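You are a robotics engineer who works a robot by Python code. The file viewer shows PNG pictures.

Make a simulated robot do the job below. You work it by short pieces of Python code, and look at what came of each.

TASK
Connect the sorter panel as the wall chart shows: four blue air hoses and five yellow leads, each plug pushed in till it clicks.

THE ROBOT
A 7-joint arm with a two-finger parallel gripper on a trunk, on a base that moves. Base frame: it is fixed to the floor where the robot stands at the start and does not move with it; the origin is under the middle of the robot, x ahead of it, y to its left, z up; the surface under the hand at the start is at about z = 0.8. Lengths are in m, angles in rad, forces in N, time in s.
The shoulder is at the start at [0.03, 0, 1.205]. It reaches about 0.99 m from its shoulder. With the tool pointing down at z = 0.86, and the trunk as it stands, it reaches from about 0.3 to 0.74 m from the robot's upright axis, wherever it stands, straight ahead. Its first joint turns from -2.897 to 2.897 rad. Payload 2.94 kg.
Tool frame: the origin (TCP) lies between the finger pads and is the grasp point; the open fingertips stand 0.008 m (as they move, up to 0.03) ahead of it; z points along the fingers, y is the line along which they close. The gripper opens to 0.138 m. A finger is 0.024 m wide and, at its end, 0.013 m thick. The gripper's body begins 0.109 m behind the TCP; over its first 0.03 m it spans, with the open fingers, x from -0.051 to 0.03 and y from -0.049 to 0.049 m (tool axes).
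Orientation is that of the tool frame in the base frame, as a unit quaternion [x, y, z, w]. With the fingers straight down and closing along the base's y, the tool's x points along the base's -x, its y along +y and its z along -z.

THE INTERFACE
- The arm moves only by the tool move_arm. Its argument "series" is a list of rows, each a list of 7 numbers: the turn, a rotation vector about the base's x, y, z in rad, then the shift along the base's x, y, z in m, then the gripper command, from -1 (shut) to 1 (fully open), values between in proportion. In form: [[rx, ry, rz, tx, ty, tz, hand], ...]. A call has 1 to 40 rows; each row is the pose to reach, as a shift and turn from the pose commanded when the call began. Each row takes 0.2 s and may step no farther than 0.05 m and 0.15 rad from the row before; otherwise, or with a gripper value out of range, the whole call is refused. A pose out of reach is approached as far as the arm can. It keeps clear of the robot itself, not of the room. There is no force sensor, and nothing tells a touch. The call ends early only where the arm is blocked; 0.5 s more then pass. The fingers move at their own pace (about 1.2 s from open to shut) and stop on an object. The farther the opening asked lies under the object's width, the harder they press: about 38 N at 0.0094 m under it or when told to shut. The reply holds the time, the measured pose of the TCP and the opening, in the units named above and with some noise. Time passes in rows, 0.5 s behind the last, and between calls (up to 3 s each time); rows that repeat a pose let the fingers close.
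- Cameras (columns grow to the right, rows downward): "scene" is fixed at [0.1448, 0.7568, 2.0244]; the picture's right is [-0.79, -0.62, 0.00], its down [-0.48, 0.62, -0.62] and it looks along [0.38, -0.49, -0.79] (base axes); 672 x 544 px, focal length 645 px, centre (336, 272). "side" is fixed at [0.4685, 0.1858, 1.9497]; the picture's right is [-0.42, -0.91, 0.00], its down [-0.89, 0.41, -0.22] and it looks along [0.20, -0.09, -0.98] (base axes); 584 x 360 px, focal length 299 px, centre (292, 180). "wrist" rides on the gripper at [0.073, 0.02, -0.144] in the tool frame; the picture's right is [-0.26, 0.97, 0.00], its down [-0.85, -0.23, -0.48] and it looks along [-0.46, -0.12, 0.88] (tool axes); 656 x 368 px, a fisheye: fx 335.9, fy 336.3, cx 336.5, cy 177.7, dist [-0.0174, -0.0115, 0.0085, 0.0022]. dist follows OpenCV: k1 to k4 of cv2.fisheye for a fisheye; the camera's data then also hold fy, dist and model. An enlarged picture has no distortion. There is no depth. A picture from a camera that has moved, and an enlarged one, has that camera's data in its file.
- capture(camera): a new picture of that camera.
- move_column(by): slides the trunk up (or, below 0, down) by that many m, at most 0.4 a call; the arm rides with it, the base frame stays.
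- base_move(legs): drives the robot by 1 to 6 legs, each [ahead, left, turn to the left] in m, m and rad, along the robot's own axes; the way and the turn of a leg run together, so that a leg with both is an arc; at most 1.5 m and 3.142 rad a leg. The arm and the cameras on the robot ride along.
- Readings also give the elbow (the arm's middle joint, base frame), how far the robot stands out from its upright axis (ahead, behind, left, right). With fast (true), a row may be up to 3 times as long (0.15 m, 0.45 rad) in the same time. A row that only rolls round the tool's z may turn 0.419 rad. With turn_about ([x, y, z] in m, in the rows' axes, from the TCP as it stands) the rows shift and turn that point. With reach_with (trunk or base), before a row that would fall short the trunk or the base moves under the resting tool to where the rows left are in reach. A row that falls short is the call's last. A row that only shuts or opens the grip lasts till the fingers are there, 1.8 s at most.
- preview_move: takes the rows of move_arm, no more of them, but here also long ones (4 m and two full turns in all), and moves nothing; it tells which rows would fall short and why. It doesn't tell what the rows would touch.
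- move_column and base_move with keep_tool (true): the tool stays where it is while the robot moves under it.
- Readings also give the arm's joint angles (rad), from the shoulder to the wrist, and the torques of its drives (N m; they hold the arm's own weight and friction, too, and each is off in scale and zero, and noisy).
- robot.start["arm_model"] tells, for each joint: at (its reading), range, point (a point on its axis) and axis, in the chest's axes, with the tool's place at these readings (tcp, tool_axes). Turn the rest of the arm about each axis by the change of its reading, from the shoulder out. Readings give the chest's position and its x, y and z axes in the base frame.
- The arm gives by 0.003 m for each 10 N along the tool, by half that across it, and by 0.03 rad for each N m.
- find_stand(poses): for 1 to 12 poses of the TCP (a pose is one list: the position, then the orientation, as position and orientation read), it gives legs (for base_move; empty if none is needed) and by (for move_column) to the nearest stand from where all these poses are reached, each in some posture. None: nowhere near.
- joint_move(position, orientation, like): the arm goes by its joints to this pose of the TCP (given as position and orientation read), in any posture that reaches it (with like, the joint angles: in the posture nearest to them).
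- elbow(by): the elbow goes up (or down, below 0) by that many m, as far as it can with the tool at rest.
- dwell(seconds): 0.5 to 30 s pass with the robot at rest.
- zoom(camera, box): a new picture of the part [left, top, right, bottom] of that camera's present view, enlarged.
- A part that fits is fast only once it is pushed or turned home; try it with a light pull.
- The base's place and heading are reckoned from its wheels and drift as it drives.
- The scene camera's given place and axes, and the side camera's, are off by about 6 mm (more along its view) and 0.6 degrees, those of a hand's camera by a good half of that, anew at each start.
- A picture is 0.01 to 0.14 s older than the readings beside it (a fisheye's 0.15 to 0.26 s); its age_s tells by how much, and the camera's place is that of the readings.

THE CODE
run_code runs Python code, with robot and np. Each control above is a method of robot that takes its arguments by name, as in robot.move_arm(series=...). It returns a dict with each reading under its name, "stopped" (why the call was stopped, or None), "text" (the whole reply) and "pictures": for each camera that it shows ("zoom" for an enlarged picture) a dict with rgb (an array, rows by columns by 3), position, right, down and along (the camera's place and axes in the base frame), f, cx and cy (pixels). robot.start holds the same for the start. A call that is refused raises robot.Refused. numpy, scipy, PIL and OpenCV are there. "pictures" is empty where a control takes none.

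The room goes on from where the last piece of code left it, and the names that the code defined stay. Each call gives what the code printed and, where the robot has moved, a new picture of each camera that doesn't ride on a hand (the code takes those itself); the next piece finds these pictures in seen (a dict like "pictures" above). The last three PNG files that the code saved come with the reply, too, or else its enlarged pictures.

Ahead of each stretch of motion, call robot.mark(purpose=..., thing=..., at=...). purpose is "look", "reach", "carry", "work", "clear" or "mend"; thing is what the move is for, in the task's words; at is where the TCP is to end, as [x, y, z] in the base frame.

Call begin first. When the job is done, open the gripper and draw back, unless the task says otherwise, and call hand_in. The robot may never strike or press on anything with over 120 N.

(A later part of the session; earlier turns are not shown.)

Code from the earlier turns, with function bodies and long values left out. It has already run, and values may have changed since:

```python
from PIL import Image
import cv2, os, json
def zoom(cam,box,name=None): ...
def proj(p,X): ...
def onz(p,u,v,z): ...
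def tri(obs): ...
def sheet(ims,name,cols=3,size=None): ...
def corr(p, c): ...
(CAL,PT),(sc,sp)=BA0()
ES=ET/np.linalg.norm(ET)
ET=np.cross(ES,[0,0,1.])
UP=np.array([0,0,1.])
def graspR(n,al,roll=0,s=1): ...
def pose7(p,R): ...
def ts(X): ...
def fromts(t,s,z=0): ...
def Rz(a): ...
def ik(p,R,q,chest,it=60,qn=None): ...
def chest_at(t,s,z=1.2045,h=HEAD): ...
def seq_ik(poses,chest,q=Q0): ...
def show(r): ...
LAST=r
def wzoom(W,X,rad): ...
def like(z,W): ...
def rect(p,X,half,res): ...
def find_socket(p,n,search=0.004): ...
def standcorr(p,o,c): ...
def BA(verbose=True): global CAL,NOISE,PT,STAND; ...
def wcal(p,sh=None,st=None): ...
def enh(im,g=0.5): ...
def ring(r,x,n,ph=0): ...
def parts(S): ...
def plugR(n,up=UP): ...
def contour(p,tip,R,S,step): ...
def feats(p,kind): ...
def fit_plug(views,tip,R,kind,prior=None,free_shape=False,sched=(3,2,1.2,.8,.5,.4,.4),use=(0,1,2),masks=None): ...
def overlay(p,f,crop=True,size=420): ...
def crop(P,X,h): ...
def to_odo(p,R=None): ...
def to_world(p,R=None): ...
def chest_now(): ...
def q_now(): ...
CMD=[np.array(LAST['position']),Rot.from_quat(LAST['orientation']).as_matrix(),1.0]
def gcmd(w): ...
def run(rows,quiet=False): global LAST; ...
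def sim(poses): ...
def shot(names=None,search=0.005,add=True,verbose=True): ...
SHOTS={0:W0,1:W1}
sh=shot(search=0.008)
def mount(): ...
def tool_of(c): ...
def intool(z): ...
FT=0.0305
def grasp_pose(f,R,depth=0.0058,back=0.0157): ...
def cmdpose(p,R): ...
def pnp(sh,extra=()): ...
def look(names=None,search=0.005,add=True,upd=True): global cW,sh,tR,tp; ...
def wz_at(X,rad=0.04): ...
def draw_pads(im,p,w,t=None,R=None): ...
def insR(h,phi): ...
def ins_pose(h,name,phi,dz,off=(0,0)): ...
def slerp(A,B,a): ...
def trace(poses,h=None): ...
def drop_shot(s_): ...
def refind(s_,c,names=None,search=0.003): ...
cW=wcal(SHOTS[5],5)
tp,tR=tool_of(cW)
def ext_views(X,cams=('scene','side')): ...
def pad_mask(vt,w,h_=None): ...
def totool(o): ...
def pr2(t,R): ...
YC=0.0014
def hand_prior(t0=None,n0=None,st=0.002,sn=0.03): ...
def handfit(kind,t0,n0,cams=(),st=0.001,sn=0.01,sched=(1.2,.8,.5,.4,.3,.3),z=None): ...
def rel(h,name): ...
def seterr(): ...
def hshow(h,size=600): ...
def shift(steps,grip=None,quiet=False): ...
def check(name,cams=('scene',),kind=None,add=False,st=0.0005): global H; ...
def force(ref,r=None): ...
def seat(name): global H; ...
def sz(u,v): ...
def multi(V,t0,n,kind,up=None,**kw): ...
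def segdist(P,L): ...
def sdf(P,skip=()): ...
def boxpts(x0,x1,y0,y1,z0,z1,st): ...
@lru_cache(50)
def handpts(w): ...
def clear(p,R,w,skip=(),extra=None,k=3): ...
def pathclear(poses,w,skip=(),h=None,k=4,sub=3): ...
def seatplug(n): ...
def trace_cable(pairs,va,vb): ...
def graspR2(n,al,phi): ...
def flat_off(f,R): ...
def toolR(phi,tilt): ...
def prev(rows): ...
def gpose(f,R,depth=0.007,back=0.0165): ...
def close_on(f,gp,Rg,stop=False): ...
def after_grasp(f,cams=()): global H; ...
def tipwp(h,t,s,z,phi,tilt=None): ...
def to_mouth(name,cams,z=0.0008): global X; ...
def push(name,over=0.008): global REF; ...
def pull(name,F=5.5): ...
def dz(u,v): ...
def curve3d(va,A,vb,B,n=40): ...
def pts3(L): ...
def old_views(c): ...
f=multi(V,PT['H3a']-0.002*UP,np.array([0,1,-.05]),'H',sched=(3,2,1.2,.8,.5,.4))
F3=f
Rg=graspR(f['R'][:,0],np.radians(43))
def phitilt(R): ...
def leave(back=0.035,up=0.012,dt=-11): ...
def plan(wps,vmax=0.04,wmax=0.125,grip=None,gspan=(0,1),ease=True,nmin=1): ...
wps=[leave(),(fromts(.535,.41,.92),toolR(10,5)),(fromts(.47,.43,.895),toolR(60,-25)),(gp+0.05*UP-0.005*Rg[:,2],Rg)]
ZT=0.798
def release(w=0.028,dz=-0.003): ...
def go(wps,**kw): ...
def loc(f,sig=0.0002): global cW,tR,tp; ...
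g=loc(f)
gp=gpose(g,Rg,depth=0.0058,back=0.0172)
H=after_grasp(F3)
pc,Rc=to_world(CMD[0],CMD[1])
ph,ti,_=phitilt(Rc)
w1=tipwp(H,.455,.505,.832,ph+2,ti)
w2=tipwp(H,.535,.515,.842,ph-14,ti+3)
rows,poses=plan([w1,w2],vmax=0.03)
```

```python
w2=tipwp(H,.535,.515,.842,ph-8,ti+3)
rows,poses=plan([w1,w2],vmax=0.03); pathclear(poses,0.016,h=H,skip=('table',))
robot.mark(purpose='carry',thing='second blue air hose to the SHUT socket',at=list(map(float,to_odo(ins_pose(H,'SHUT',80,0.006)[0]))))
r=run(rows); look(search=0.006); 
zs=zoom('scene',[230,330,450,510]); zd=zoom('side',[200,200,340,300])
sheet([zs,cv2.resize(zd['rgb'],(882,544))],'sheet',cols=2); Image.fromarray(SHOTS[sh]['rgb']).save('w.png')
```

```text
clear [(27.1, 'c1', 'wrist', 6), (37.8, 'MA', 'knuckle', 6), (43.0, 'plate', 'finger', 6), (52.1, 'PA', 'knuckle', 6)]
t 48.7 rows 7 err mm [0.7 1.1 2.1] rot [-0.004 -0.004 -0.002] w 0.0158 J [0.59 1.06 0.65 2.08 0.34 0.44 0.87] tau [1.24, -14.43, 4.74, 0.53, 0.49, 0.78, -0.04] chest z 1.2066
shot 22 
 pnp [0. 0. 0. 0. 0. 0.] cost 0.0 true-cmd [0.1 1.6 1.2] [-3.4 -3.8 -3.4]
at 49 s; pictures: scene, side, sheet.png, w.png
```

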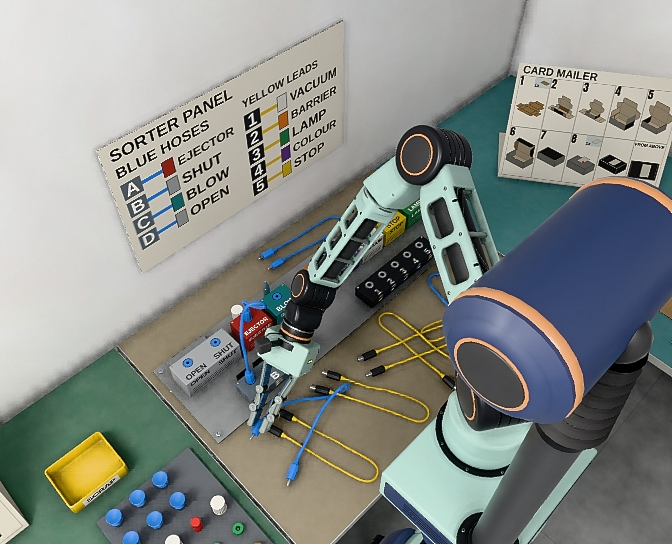

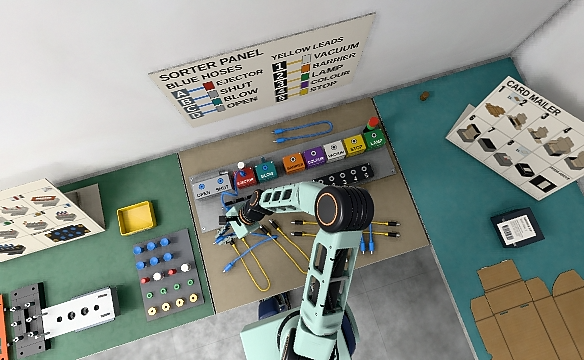

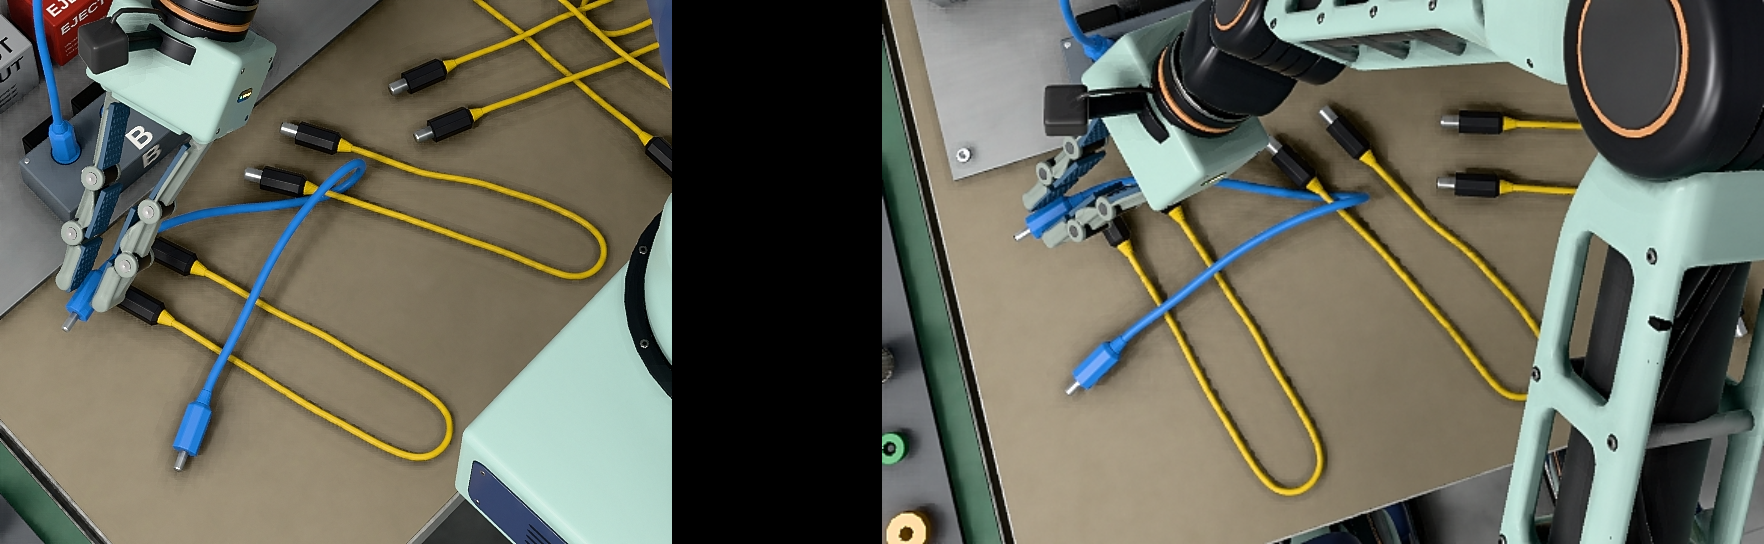

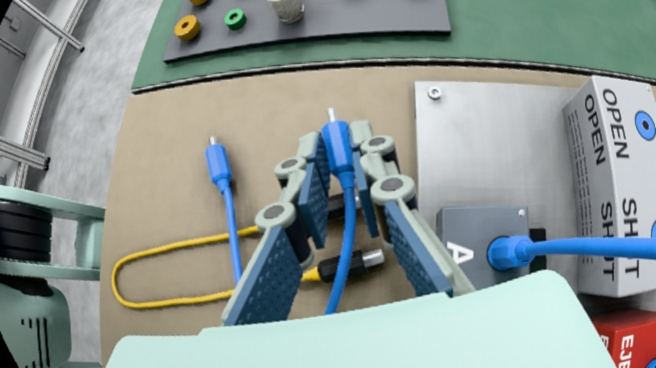

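```python
za=zoom('scene',[300,365,370,415]); zb=zoom('side',[255,215,295,250])
sheet([za,cv2.resize(zb['rgb'],(882,544))],'sheet',cols=2)
```

```text
at 49 s; pictures: sheet.png
```

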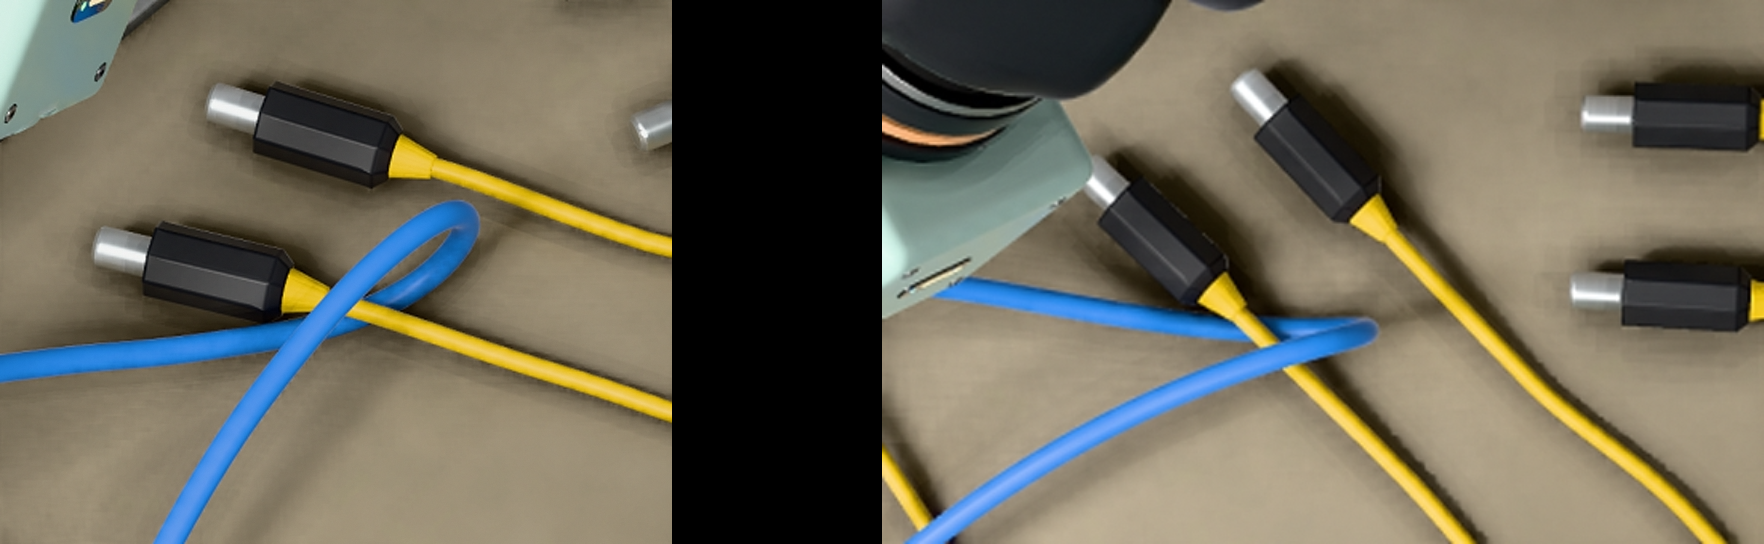

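```python
cza=corr(za,CAL['scene']); czb=corr(zb,CAL['side'])
for nm,a_,b_ in [('tip',(96,245),(1092,165)),('cone end',(328,298),(1240,313)),('blue bend',(472,215),(1372,329))]:
    X_,e=tri([(cza,a_),(czb,dz(*b_))]); print(nm,ts(X_).round(4),X_[2].round(4),np.round(e,4))
L=curve3d(cza,[(335,300),(450,338),(560,373),(670,408)],czb,[dz(*x) for x in [(1243,316),(1310,383),(1390,462),(1468,542)]]); pts3(L)
Rd=Rg; pd=fromts(.472,.517,.8068)-Rd@np.array([.0158,.001,.0505])
wps=[(pd+0.02*UP+0.012*ET,Rd),(pd-0.001*UP,Rd)]
rows,poses=plan(wps,vmax=0.03); print(clear(*poses[-1],0.016))
robot.mark(purpose='mend',thing='blue hose caught on a yellow lead: lay it down',at=list(map(float,to_odo(pd))))
r=run(rows+[rows[-1][:6]+[gcmd(0.026)]])
za=zoom('scene',[280,360,420,470]); zb=zoom('side',[240,215,320,280])
sheet([za,cv2.resize(zb['rgb'],(882,544))],'sheet',cols=2)
```

```text
tip [0.5525 0.3402] 0.8033 [0.0011 0.0011]
cone end [0.5065 0.3148] 0.8077 [0.0002 0.0002]
blue bend [0.4924 0.2847] 0.8248 [0.0001 0.0001]
[(505, 314, 807), (501, 312, 807), (497, 310, 806), (493, 307, 806), (487, 304, 805), (483, 302, 805), (479, 300, 804), (475, 297, 804), (470, 295, 803), (465, 292, 803), (461, 290, 802), (457, 288, 802), (452, 285, 802), (448, 283, 801), (443, 281, 801), (439, 278, 801)]
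[(1.7, 'table', 'finger'), (83.6, 'plate', 'knuckle'), (85.0, 'MA', 'body')]
t 50.9 rows 6 err mm [0.5 1.7 2.6] rot [0.    0.004 0.003] w 0.0255 J [0.8  1.26 0.69 2.29 0.36 0.13 0.72] tau [1.15, -12.88, 4.63, 2.86, 0.17, 1.12, -0.05] chest z 1.2066
at 51 s; pictures: scene, side, sheet.png
```

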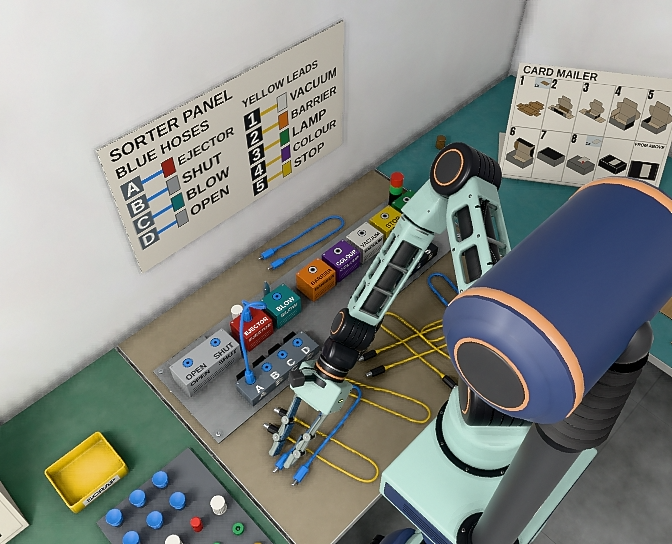

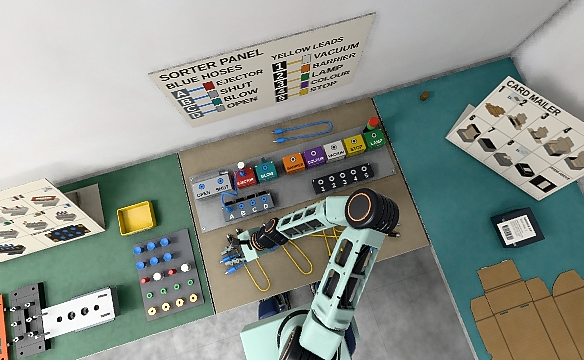

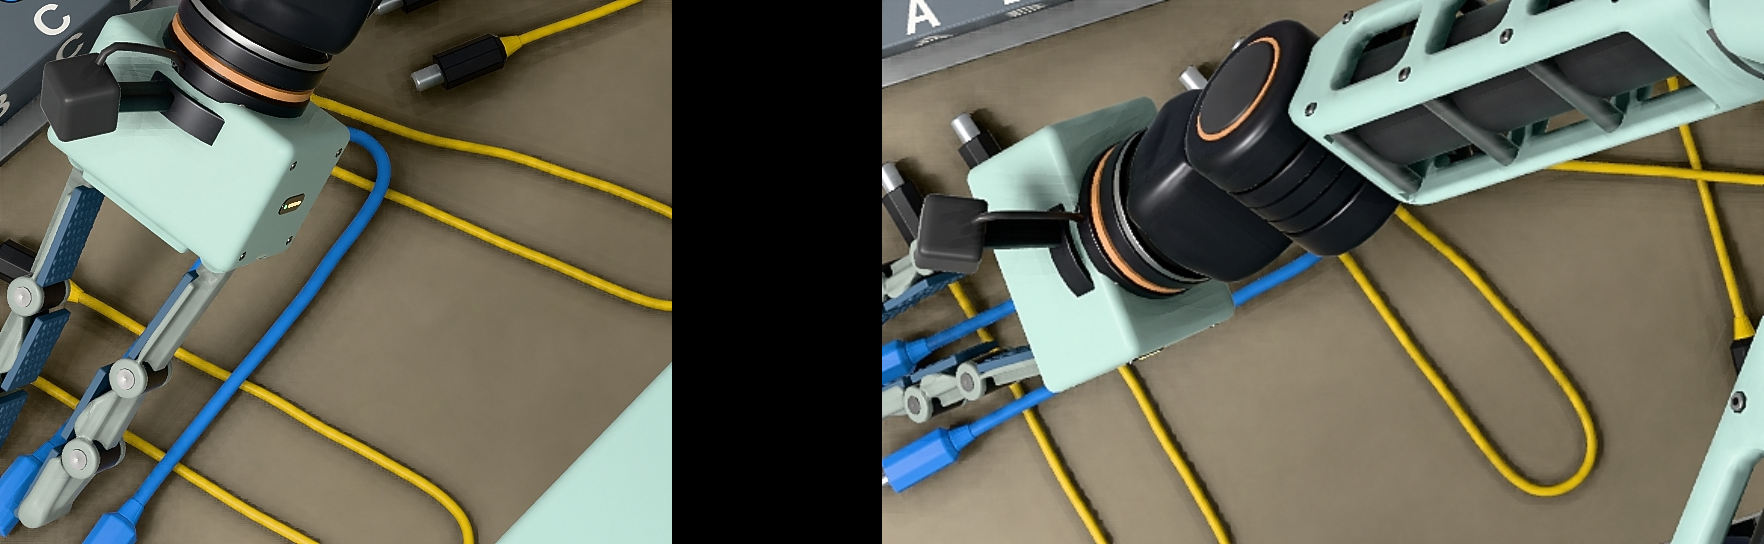

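```python
cza=corr(za,CAL['scene']); czb=corr(zb,CAL['side'])
A_=np.array([onz(cza,u,v,0.8003) for u,v in [(392,197),(460,226),(540,260),(620,291)]]); B_=np.array([onz(czb,*dz(u,v),0.8003) for u,v in [(1348,258),(1400,340),(1450,413),(1490,463)]]); pts3(A_); pts3(B_)
print('b crossing',ts(onz(cza,380,190,0.805)),'bend',ts(onz(cza,372,140,0.803)))
nY=A_[1]-A_[3]; nY/=np.linalg.norm(nY); phY=np.degrees(np.arctan2(nY@ES,-nY@ET)); print(ts(nY),phY)
CY=A_[0]-0.026*nY; RY=toolR(phY,22)
def lowcorner_pose(C,R,z):
    c=FT*R[:,2]+0.012*R[:,0]*(-np.sign(R[2,0])); return np.array([C[0],C[1],z])-c-YC*R[:,1]
gY=lowcorner_pose(CY,RY,ZT)
pc,Rc=to_world(CMD[0],CMD[1])
wps=[(pc+0.045*UP-0.015*Rc[:,2],Rc),(fromts(.49,.37,.905),toolR(115,-10)),(gY+0.05*UP,RY)]
rows,poses=plan(wps,grip=gcmd(0.02),gspan=(.4,.8)); trace(poses); pathclear(poses,0.026); prev(rows)
print(seq_ik([(gY,RY),(gY+0.06*UP-0.08*nY,toolR(phY-10,42))],chest_now(),sim(poses)[-1,:7]))
```

```text
[(458, 282, 800), (427, 271, 800), (392, 258, 800), (358, 244, 800)]
[(454, 278, 800), (413, 267, 800), (376, 255, 800), (351, 244, 800)]
b crossing [0.4622 0.2849] bend [0.4824 0.2691]
[0.9327 0.3605] 158.8665300709264
 rows 19 end J [-0.68  0.8  -0.68  2.33  0.64  0.64  2.26] min margin [2.03 0.84 1.81 0.03 2.04 1.37 0.74] max err 0.0
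 clear [(7.1, 'table', 'finger', 0), (58.1, 'c1', 'cam', 13), (80.2, 'plate', 'knuckle', 0), (88.2, 'MA', 'body', 0)]
 preview: every row is in reach
[(array([-0.4841,  0.8786, -0.4422,  2.2873,  0.5627,  0.4824,  2.3534]), np.float64(1.4740664237283448e-07)), (array([-0.4926,  0.8137, -0.354 ,  2.3295,  0.0072,  0.7274,  2.756 ]), np.float64(1.1673705298532682e-08))]
at 51 s; pictures: scene, side
```

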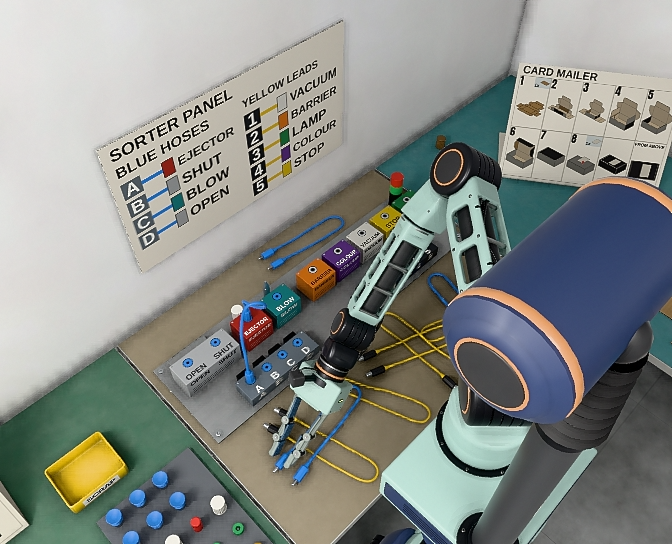

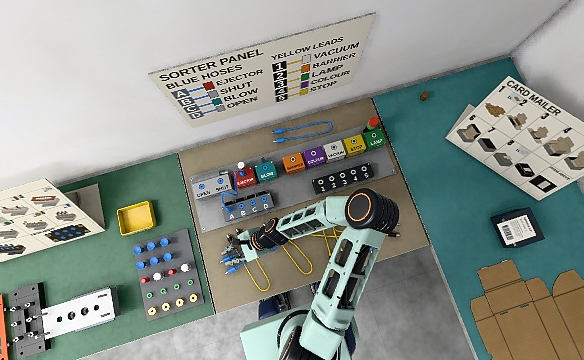

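```python
robot.mark(purpose='mend',thing='yellow lead threaded through the blue hose',at=list(map(float,to_odo(gY))))
r=run(rows); look(search=0.006)
z=robot.zoom(camera='wrist',box=[230,0,450,230])['pictures']['zoom']; zc=like(z,cW); im=z['rgb'].copy()
for P_ in (CY,): cv2.circle(im,tuple(proj(zc,P_).astype(int)),4,(255,0,0),-1)
sheet([im,zoom('scene',[280,360,420,470])],'sheet',cols=2)
```

```text
t 55.2 rows 19 err mm [1.6 0.8 1.3] rot [ 0.001 -0.001 -0.002] w 0.02 J [-0.67  0.79 -0.67  2.33  0.62  0.64  2.27] tau [0.4, -12.19, -5.15, -0.04, -0.39, 0.44, 0.09] chest z 1.2066
shot 23 
 pnp [0. 0. 0. 0. 0. 0.] cost 0.0 true-cmd [ 1.3  2.8 -0.2] [ 3.4  1.1 -1.1]
at 55 s; pictures: scene, side, sheet.png
```

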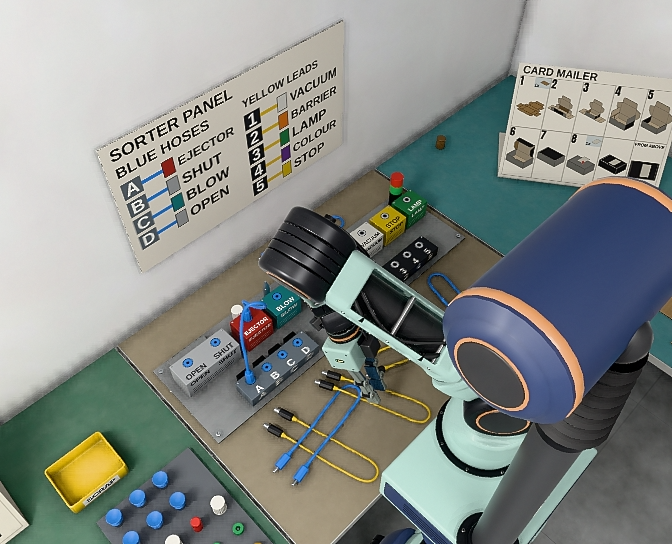

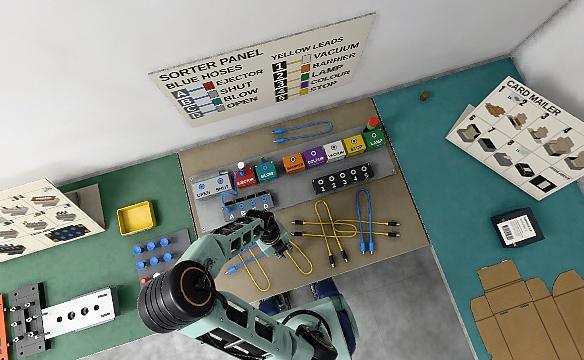

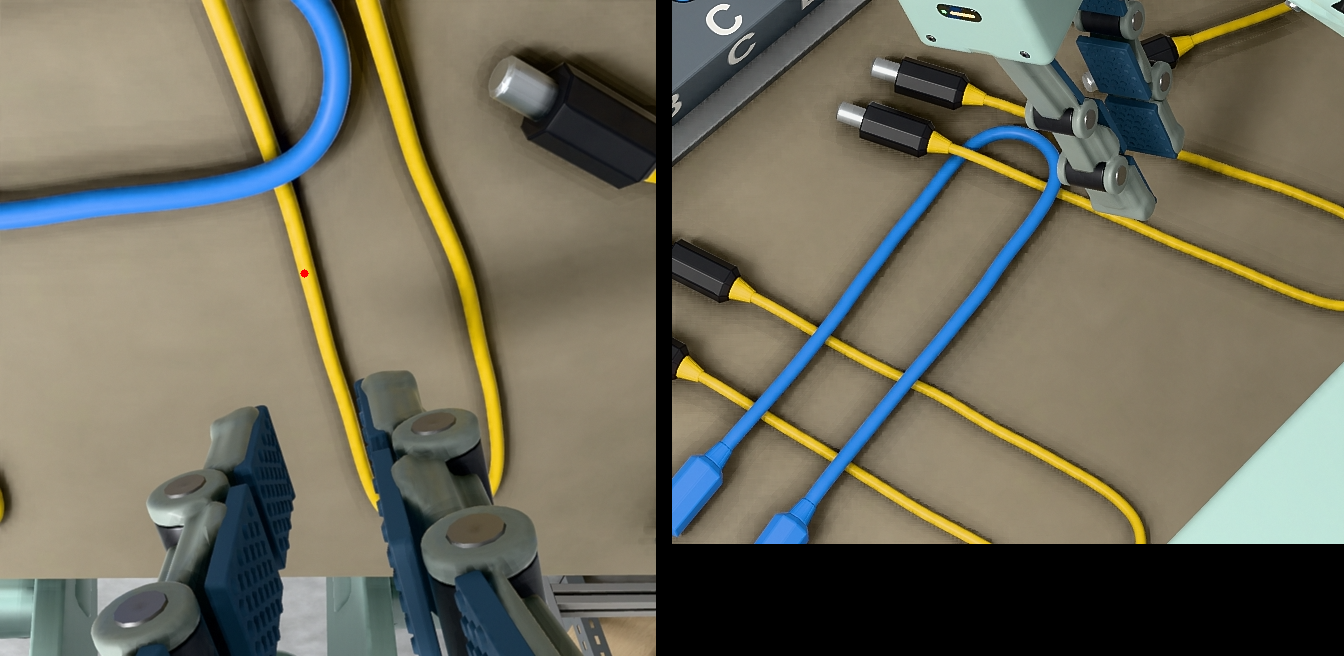

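```python
REF=LAST; gY=lowcorner_pose(CY,RY,ZT+0.0002)
rows,poses=plan([cmdpose(gY,RY)],vmax=0.022); r=run(rows+[rows[-1][:6]+[-1.0]]); force(REF)
if 0.001<r['width']<0.007:
    def cwp(C,z,phi,tilt): R=toolR(phi,tilt); return (lowcorner_pose(C,R,z),R)
    wps=[cwp(CY-0.008*nY,ZT+0.025,phY,28),cwp(CY-0.04*nY,ZT+0.06,phY,40),cwp(CY-0.065*nY,ZT+0.068,phY-4,43)]
    rows,poses=plan(wps,vmax=0.02); trace(poses); r=run(rows)
z=robot.zoom(camera='wrist',box=[200,0,480,280])['pictures']['zoom']
sheet([z,zoom('scene',[280,340,440,470])],'sheet',cols=2)
```

```text
t 57.1 rows 6 err mm [-0.4  0.1  1. ] rot [-0.004  0.001 -0.001] w 0.0001 J [-0.58  0.92 -0.55  2.3   0.72  0.53  2.22] tau [1.34, -12.36, -3.53, -0.14, -0.16, 0.3, 0.03] chest z 1.2066
 force on hand t,s,z [ 0.4 -1.   5.1]
at 57 s; pictures: scene, side, sheet.png
```

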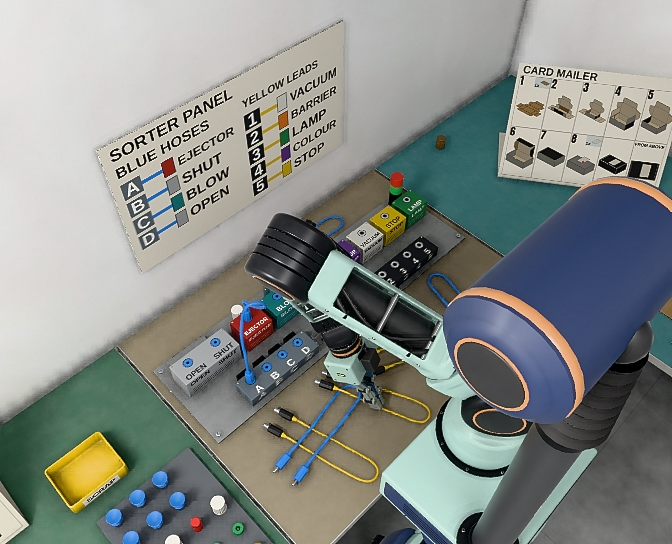

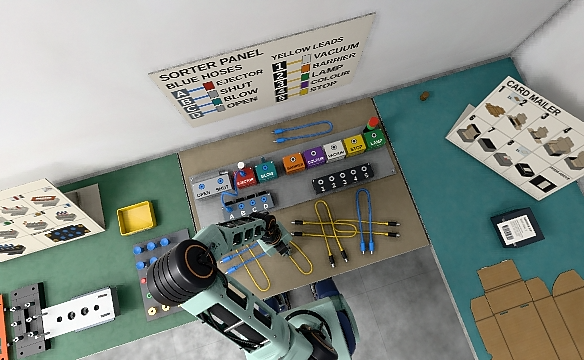

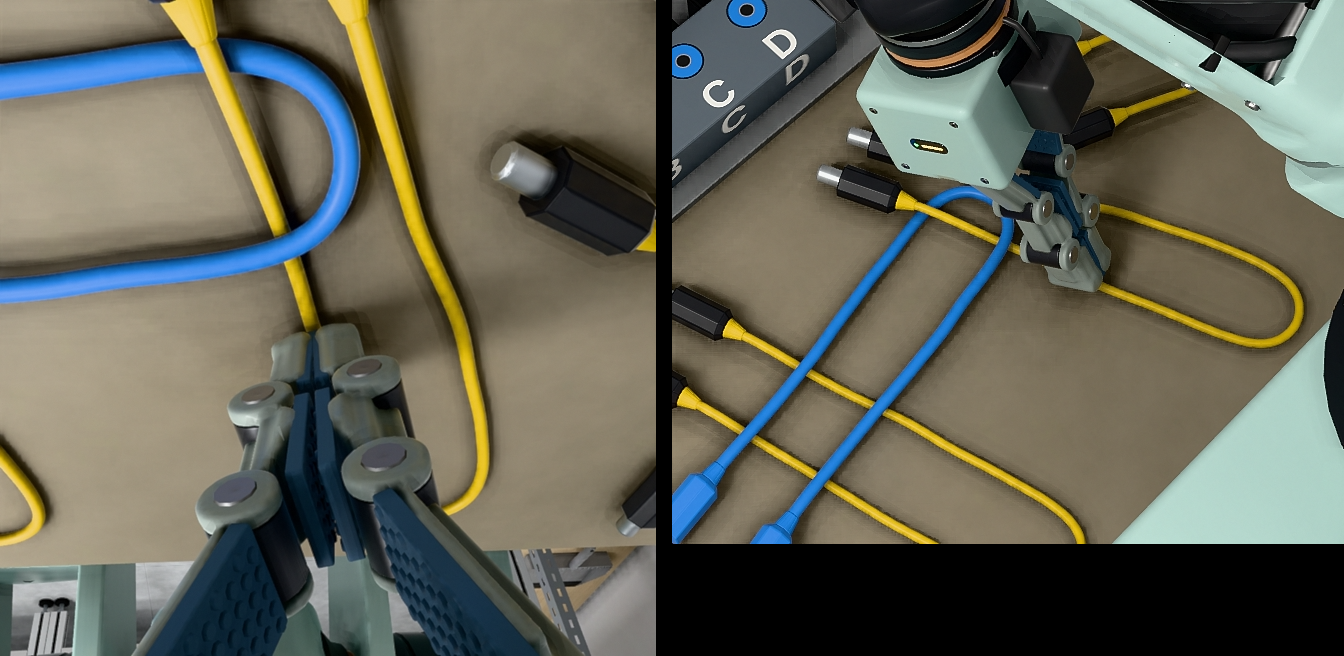

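```python
look(add=False)
z=robot.zoom(camera='wrist',box=[310,100,370,160])['pictures']['zoom']; zc=like(z,cW); im=enh(z['rgb'],.7); draw_pads(im,zc,0.0,t=tp+YC*tR[:,1])
zs=ext_views(CY+0.005*UP,('scene',))[0]; im2=enh(zs['rgb'],.7); draw_pads(im2,zs,0.0,t=tp+YC*tR[:,1])
print('low corner z',(tp+FT*tR[:,2]+0.012*tR[:,0])[2]-ZT)
sheet([im,im2],'sheet',cols=2)
```

```text
shot 24 
 pnp [0. 0. 0. 0. 0. 0.] cost 0.0 true-cmd [0.2 2.3 0.9] [-3.   0.9 -0.5]
low corner z 0.0012986521096339798
at 57 s; pictures: sheet.png
```

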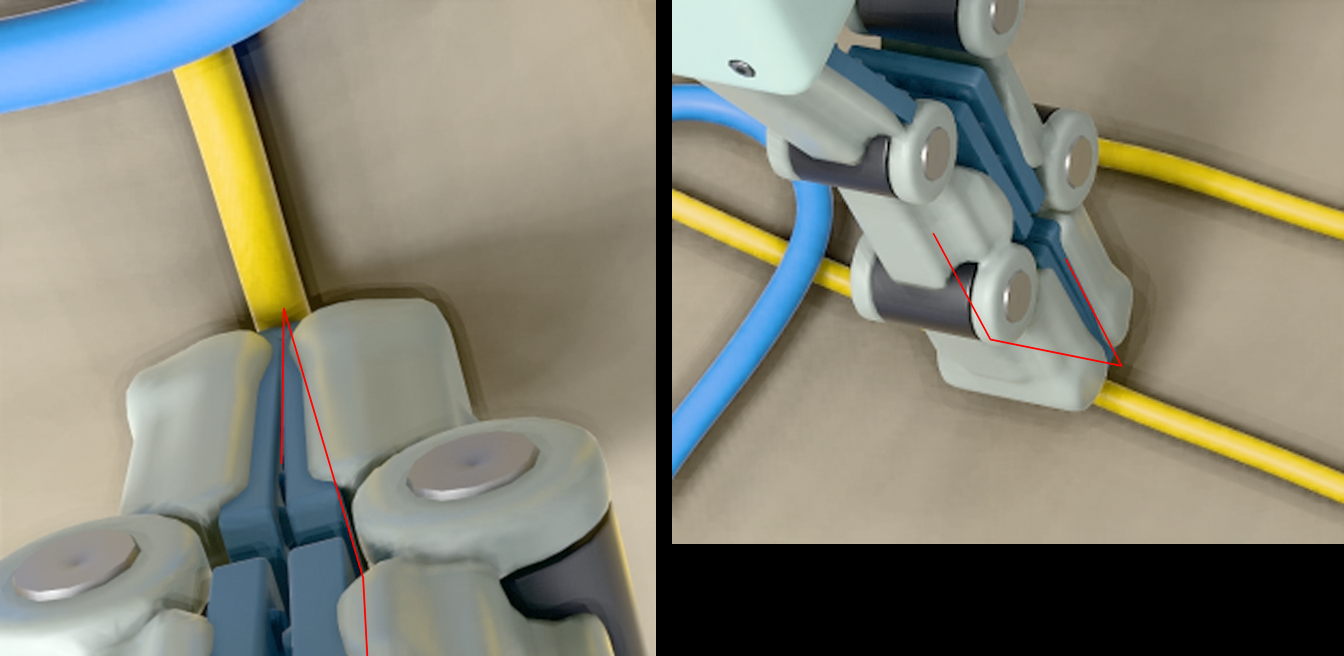

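```python
RY=toolR(phY,9); gY=lowcorner_pose(CY,RY,ZT-0.0022)
rows,poses=plan([cmdpose(gY+0.008*UP,RY),cmdpose(gY,RY)],vmax=0.01,grip=gcmd(0.016),gspan=(-1,0)); trace(poses)
rows=[[0,0,0,0,0,0.0015,gcmd(0.016)]]+rows
r=run(rows+[rows[-1][:6]+[-1.0]]); force(REF); look(add=False)
z=robot.zoom(camera='wrist',box=[310,100,370,160])['pictures']['zoom']; zs=ext_views(CY+0.005*UP,('scene',))[0]
sheet([enh(z['rgb'],.7),enh(zs['rgb'],.7)],'sheet',cols=2)
```

```text
rows 5 end J [-0.16  0.76 -0.18  2.49  0.96  0.09  1.84] min margin [2.33 1.18 2.06 0.07 1.9  1.55 0.85] max err 0.0
t 59.4 rows 7 err mm [ 0.2 -0.2  1.6] rot [-0.002  0.001  0.002] w 0.0025 J [-0.18  0.75 -0.2   2.49  0.95  0.1   1.86] tau [1.23, -11.63, -1.79, 1.52, -0.06, 0.47, 0.05] chest z 1.2066
 force on hand t,s,z [ 1.1 -1.9  7.6]
shot 25 
 pnp [0. 0. 0. 0. 0. 0.] cost 0.0 true-cmd [1.6 2.5 2.3] [0.4 0.  1.5]
at 59 s; pictures: scene, side, sheet.png
```

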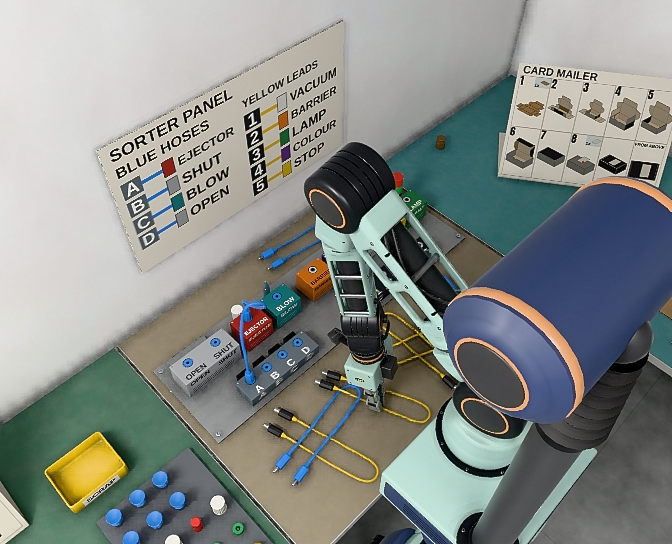

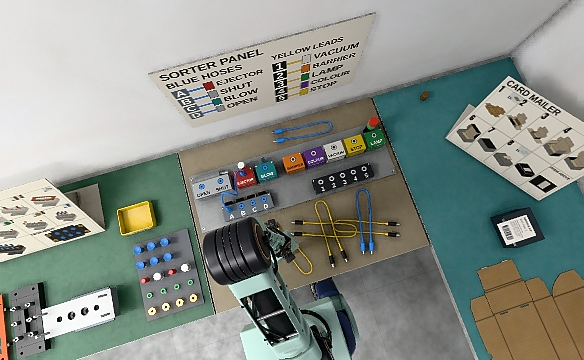

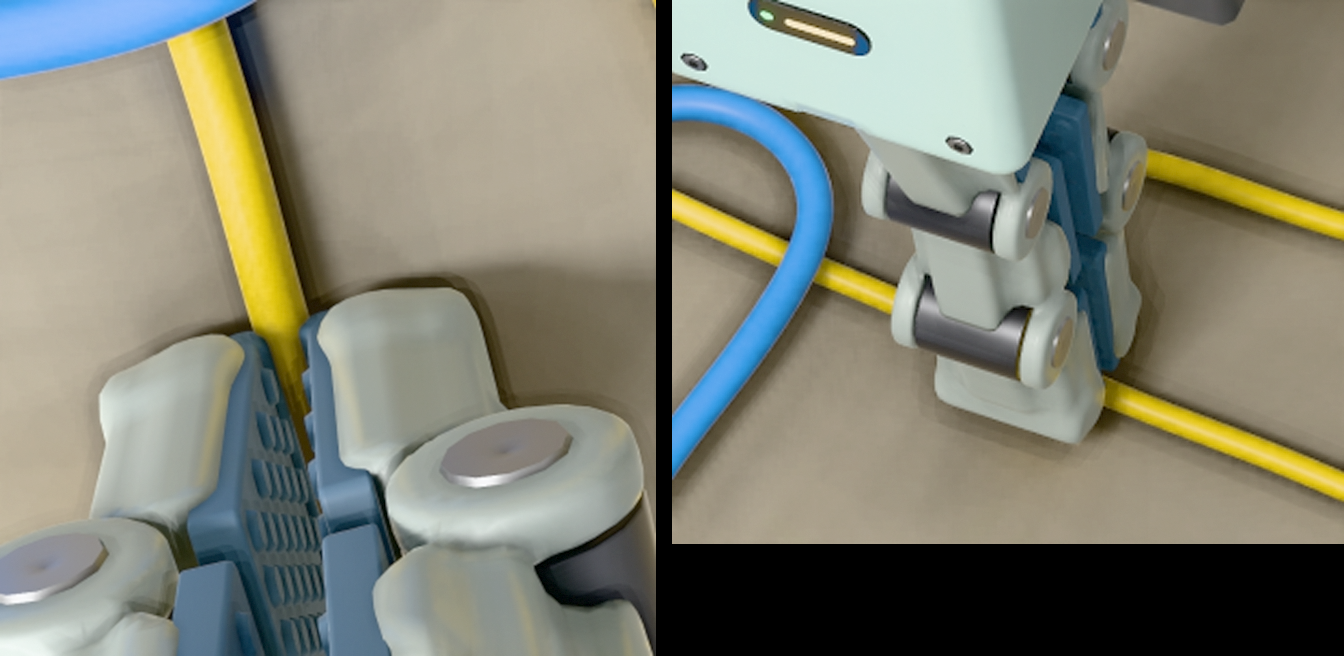

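```python
def cwp(C,z,phi,tilt): R=toolR(phi,tilt); return (lowcorner_pose(C,R,z),R)
wps=[cwp(CY-0.006*nY,ZT+0.02,phY,16),cwp(CY-0.035*nY,ZT+0.055,phY,30),cwp(CY-0.06*nY,ZT+0.066,phY-3,37)]
rows,poses=plan(wps,vmax=0.02); trace(poses); r=run(rows)
z=robot.zoom(camera='wrist',box=[200,0,480,280])['pictures']['zoom']
sheet([z,zoom('scene',[280,340,440,470])],'sheet',cols=2)
```

```text
rows 7 end J [-0.79  0.93 -0.76  2.29  0.52  0.84  2.31] min margin [2.07 1.13 1.81 0.1  1.94 1.16 0.69] max err 0.0
t 61.2 rows 7 err mm [0.3 1.7 1.6] rot [ 0.001  0.002 -0.006] w 0.0018 J [-0.78  0.91 -0.74  2.3   0.5   0.84  2.33] tau [0.7, -12.74, -5.18, 0.88, -0.56, 0.74, -0.09] chest z 1.2066
at 61 s; pictures: scene, side, sheet.png
```

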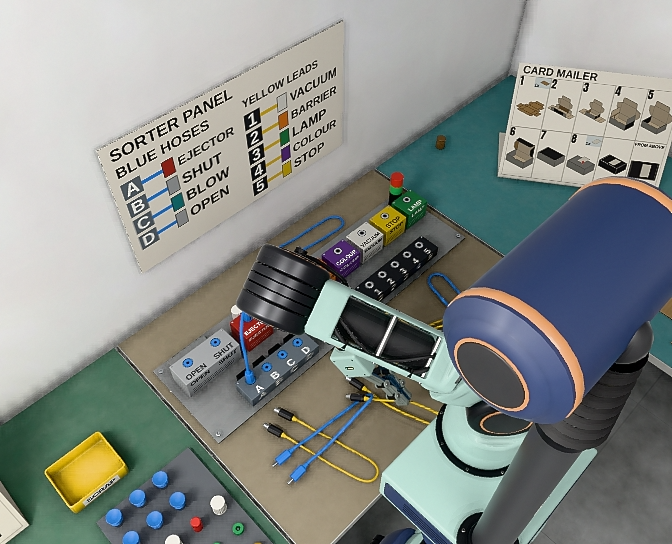

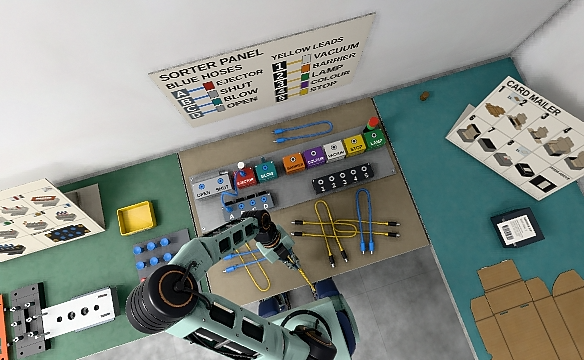

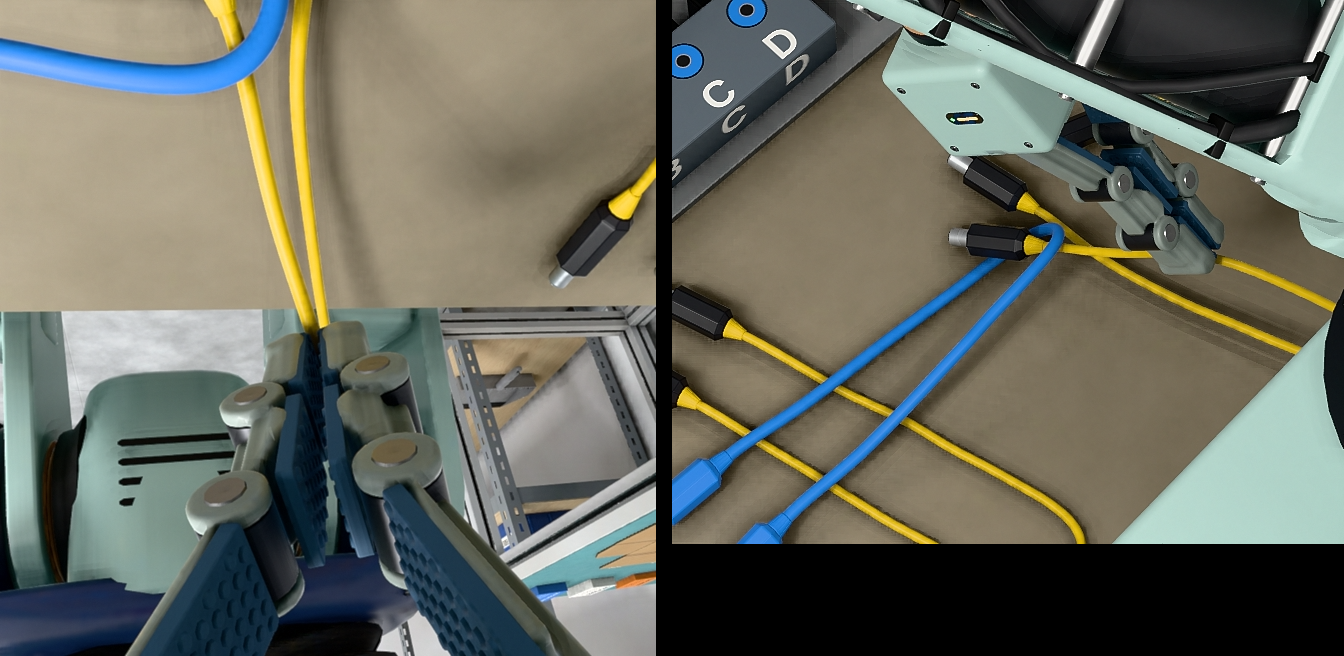

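```python
C2=fromts(0.405,0.262)
wps=[cwp(C2,ZT+0.165,phY+8,50)]
rows,poses=plan(wps,vmax=0.022); trace(poses); pathclear(poses,0.004)
if sim(poses)[:,7].max()<1e-3: r=run(rows)
sheet([zoom('scene',[280,320,460,470]),cv2.resize(zoom('side',[240,205,340,295])['rgb'],(882,544))],'sheet',cols=2)
Image.fromarray(robot.capture(camera='wrist')['pictures']['wrist']['rgb']).save('w.png')
```

```text
rows 8 end J [-0.76  0.91 -0.87  2.04  0.35  1.37  2.5 ] min margin [2.08 1.15 1.69 0.29 2.38 0.64 0.5 ] max err 0.0
 clear [(58.1, 'c1', 'wrist', 3), (69.1, 'table', 'finger', 0), (126.7, 'MA', 'cam', 0), (150.4, 'plate', 'cam', 0)]
t 63.3 rows 8 err mm [0.6 0.4 0.6] rot [0.001 0.006 0.006] w 0.0018 J [-0.76  0.91 -0.87  2.04  0.34  1.38  2.5 ] tau [1.75, -13.28, -6.06, -1.68, -0.98, 1.32, -0.07] chest z 1.2066
at 64 s; pictures: scene, side, sheet.png, w.png
```

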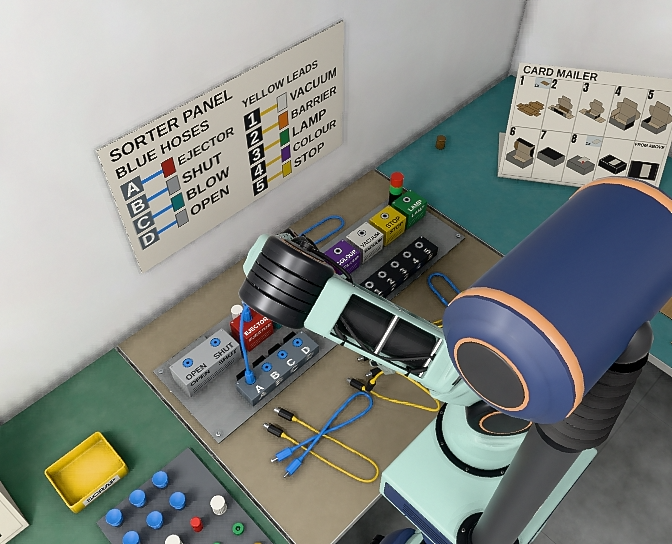

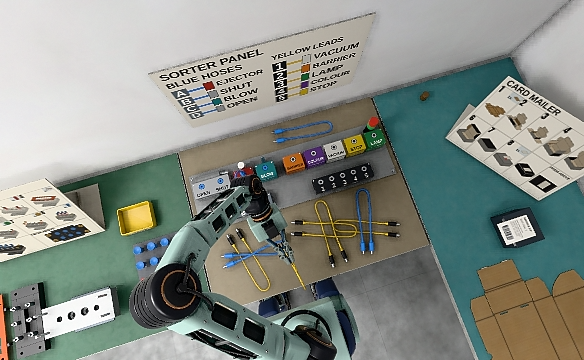

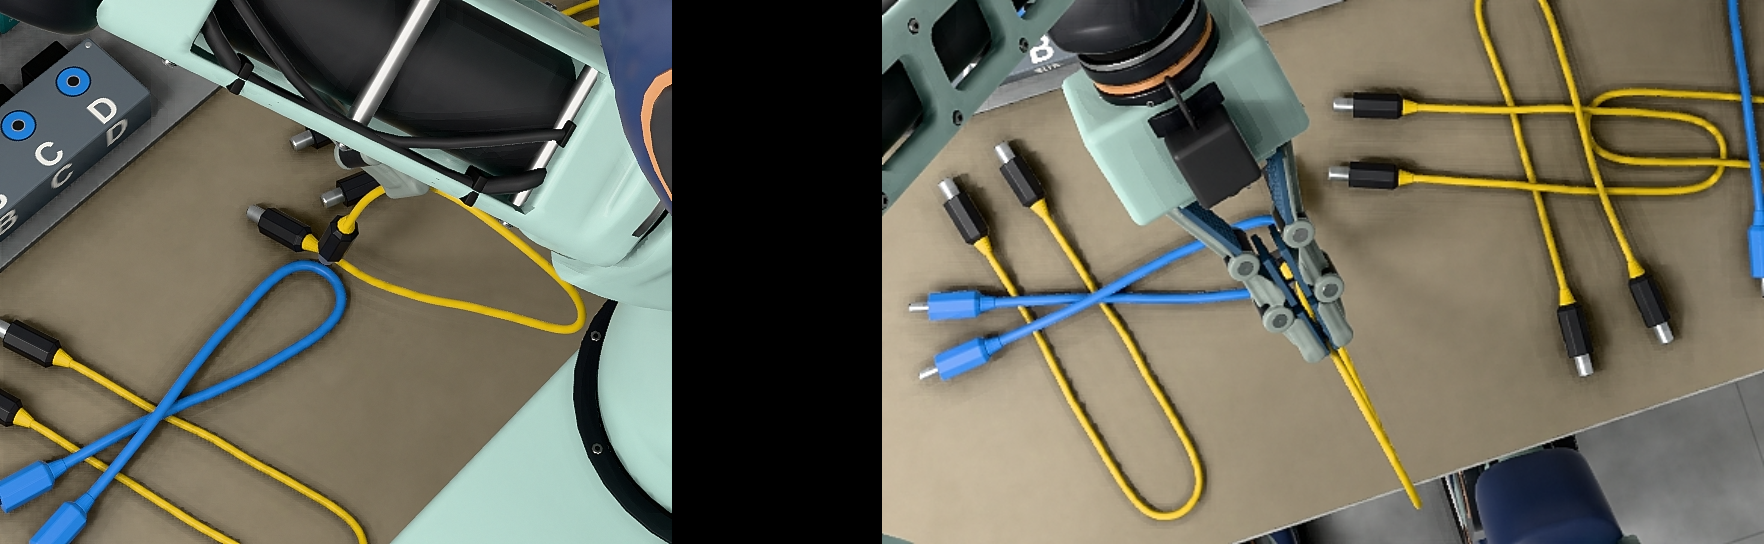

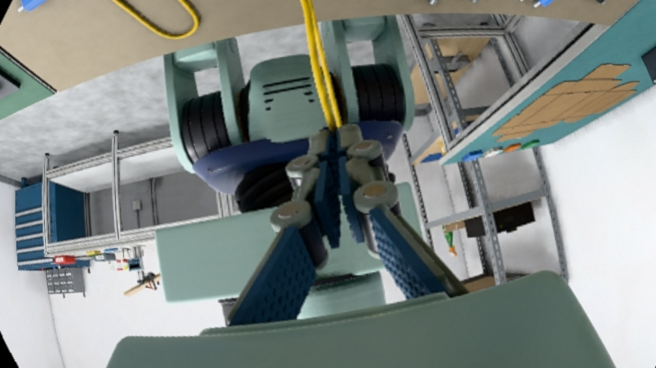

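```python
wps=[cwp(fromts(0.385,0.305),ZT+0.105,128,48),cwp(fromts(0.365,0.275),ZT+0.06,126,44),cwp(fromts(0.348,0.25),ZT+0.022,125,38)]
rows,poses=plan(wps,vmax=0.025); trace(poses); pathclear(poses,0.004)
if prev(rows): r=run(rows+[rows[-1][:6]+[gcmd(0.028)]])
sheet([zoom('scene',[260,340,460,500]),cv2.resize(zoom('side',[210,205,340,305])['rgb'],(882,544))],'sheet',cols=2)
```

```text
rows 13 end J [-0.96  0.98 -0.54  2.43  0.39  0.47  2.28] min margin [1.73 1.08 1.7  0.13 2.47 0.66 0.51] max err 0.0
 clear [(22.4, 'table', 'finger', 12), (42.8, 'c1', 'wrist', 2), (125.4, 'PA', 'cam', 5), (133.3, 'MA', 'cam', 8)]
 preview: every row is in reach
t 69.1 rows 14 err mm [2.2 0.8 1.8] rot [-0.001 -0.001 -0.002] w 0.0278 J [-0.97  0.98 -0.55  2.43  0.39  0.47  2.28] tau [0.65, -12.04, -4.78, 2.02, -0.41, 0.86, -0.02] chest z 1.2066
at 69 s; pictures: scene, side, sheet.png
```

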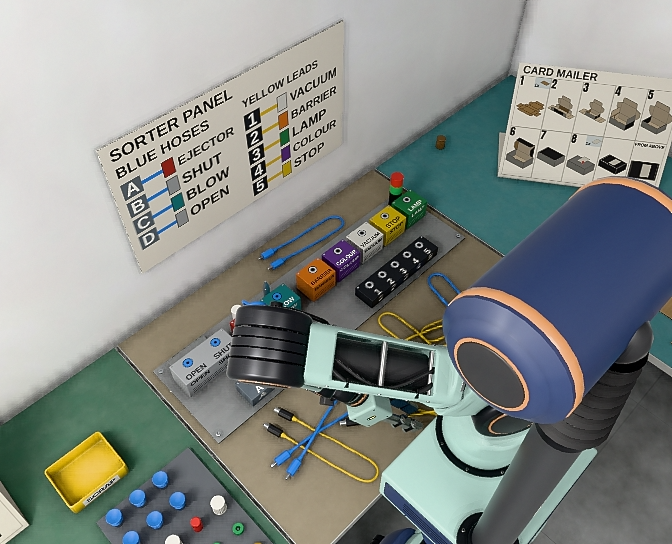

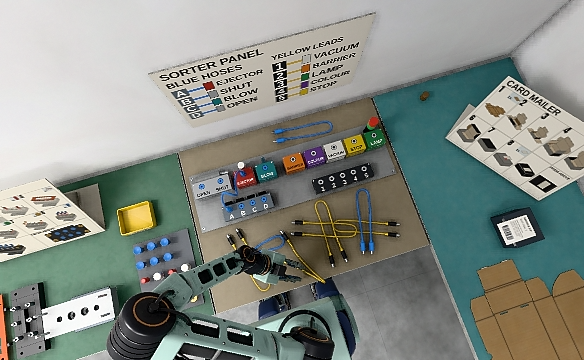

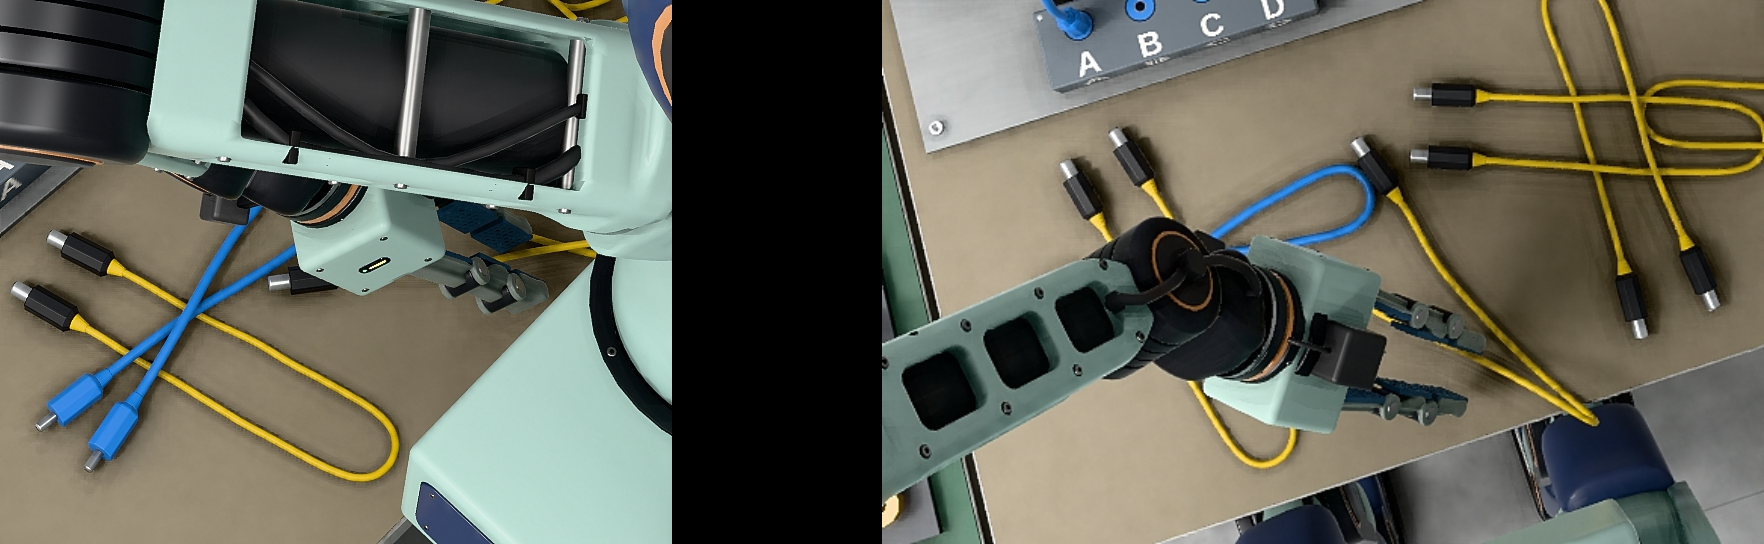

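```python
def pick2d(p,tip,tail,z=0.806,z2=None):
    a=onz(p,*tip,z); b=onz(p,*tail,z if z2 is None else z2); n=a-b; print(' length',round(np.linalg.norm(n)*1000,1)); return a,n/np.linalg.norm(n)
def flat_prior(zc=0.8057,sz=0.0005,sn=0.02): return lambda t,R:np.r_[((t-0.025*R[:,0])[2]-zc)/sz,R[2,0]/sn]
zs=corr(zoom('scene',[260,340,460,500]),CAL['scene'])
out=[]
for nm,a_,b_ in [('a',(40,427),(104,373)),('b',(90,467),(135,398))]:
    t0,n0=pick2d(zs,a_,b_); V=ext_views(t0-0.026*n0,('scene',)); f=multi(V,t0,n0,'H',prior=flat_prior(sz=0.001,sn=0.1),sched=(3,2,1.2,.8,.5,.4)); out.append(f)
sheet([overlay(f['vs'][0],f,size=500) for f in out],'sheet',cols=2); print(np.linalg.norm((out[0]['tip']-.033*out[0]['R'][:,0])-(out[1]['tip']-.033*out[1]['R'][:,0])))
```

```text
length 48.6
 plug tip t,s [0.4793 0.5146] z 0.805 n t,s [0.082 0.997] nz -0.005 q [0.69]
 length 48.0
 plug tip t,s [0.4407 0.5105] z 0.8048 n t,s [-0.232  0.973] nz -0.014 q [0.72]
0.028456654607304867
at 69 s; pictures: sheet.png
```

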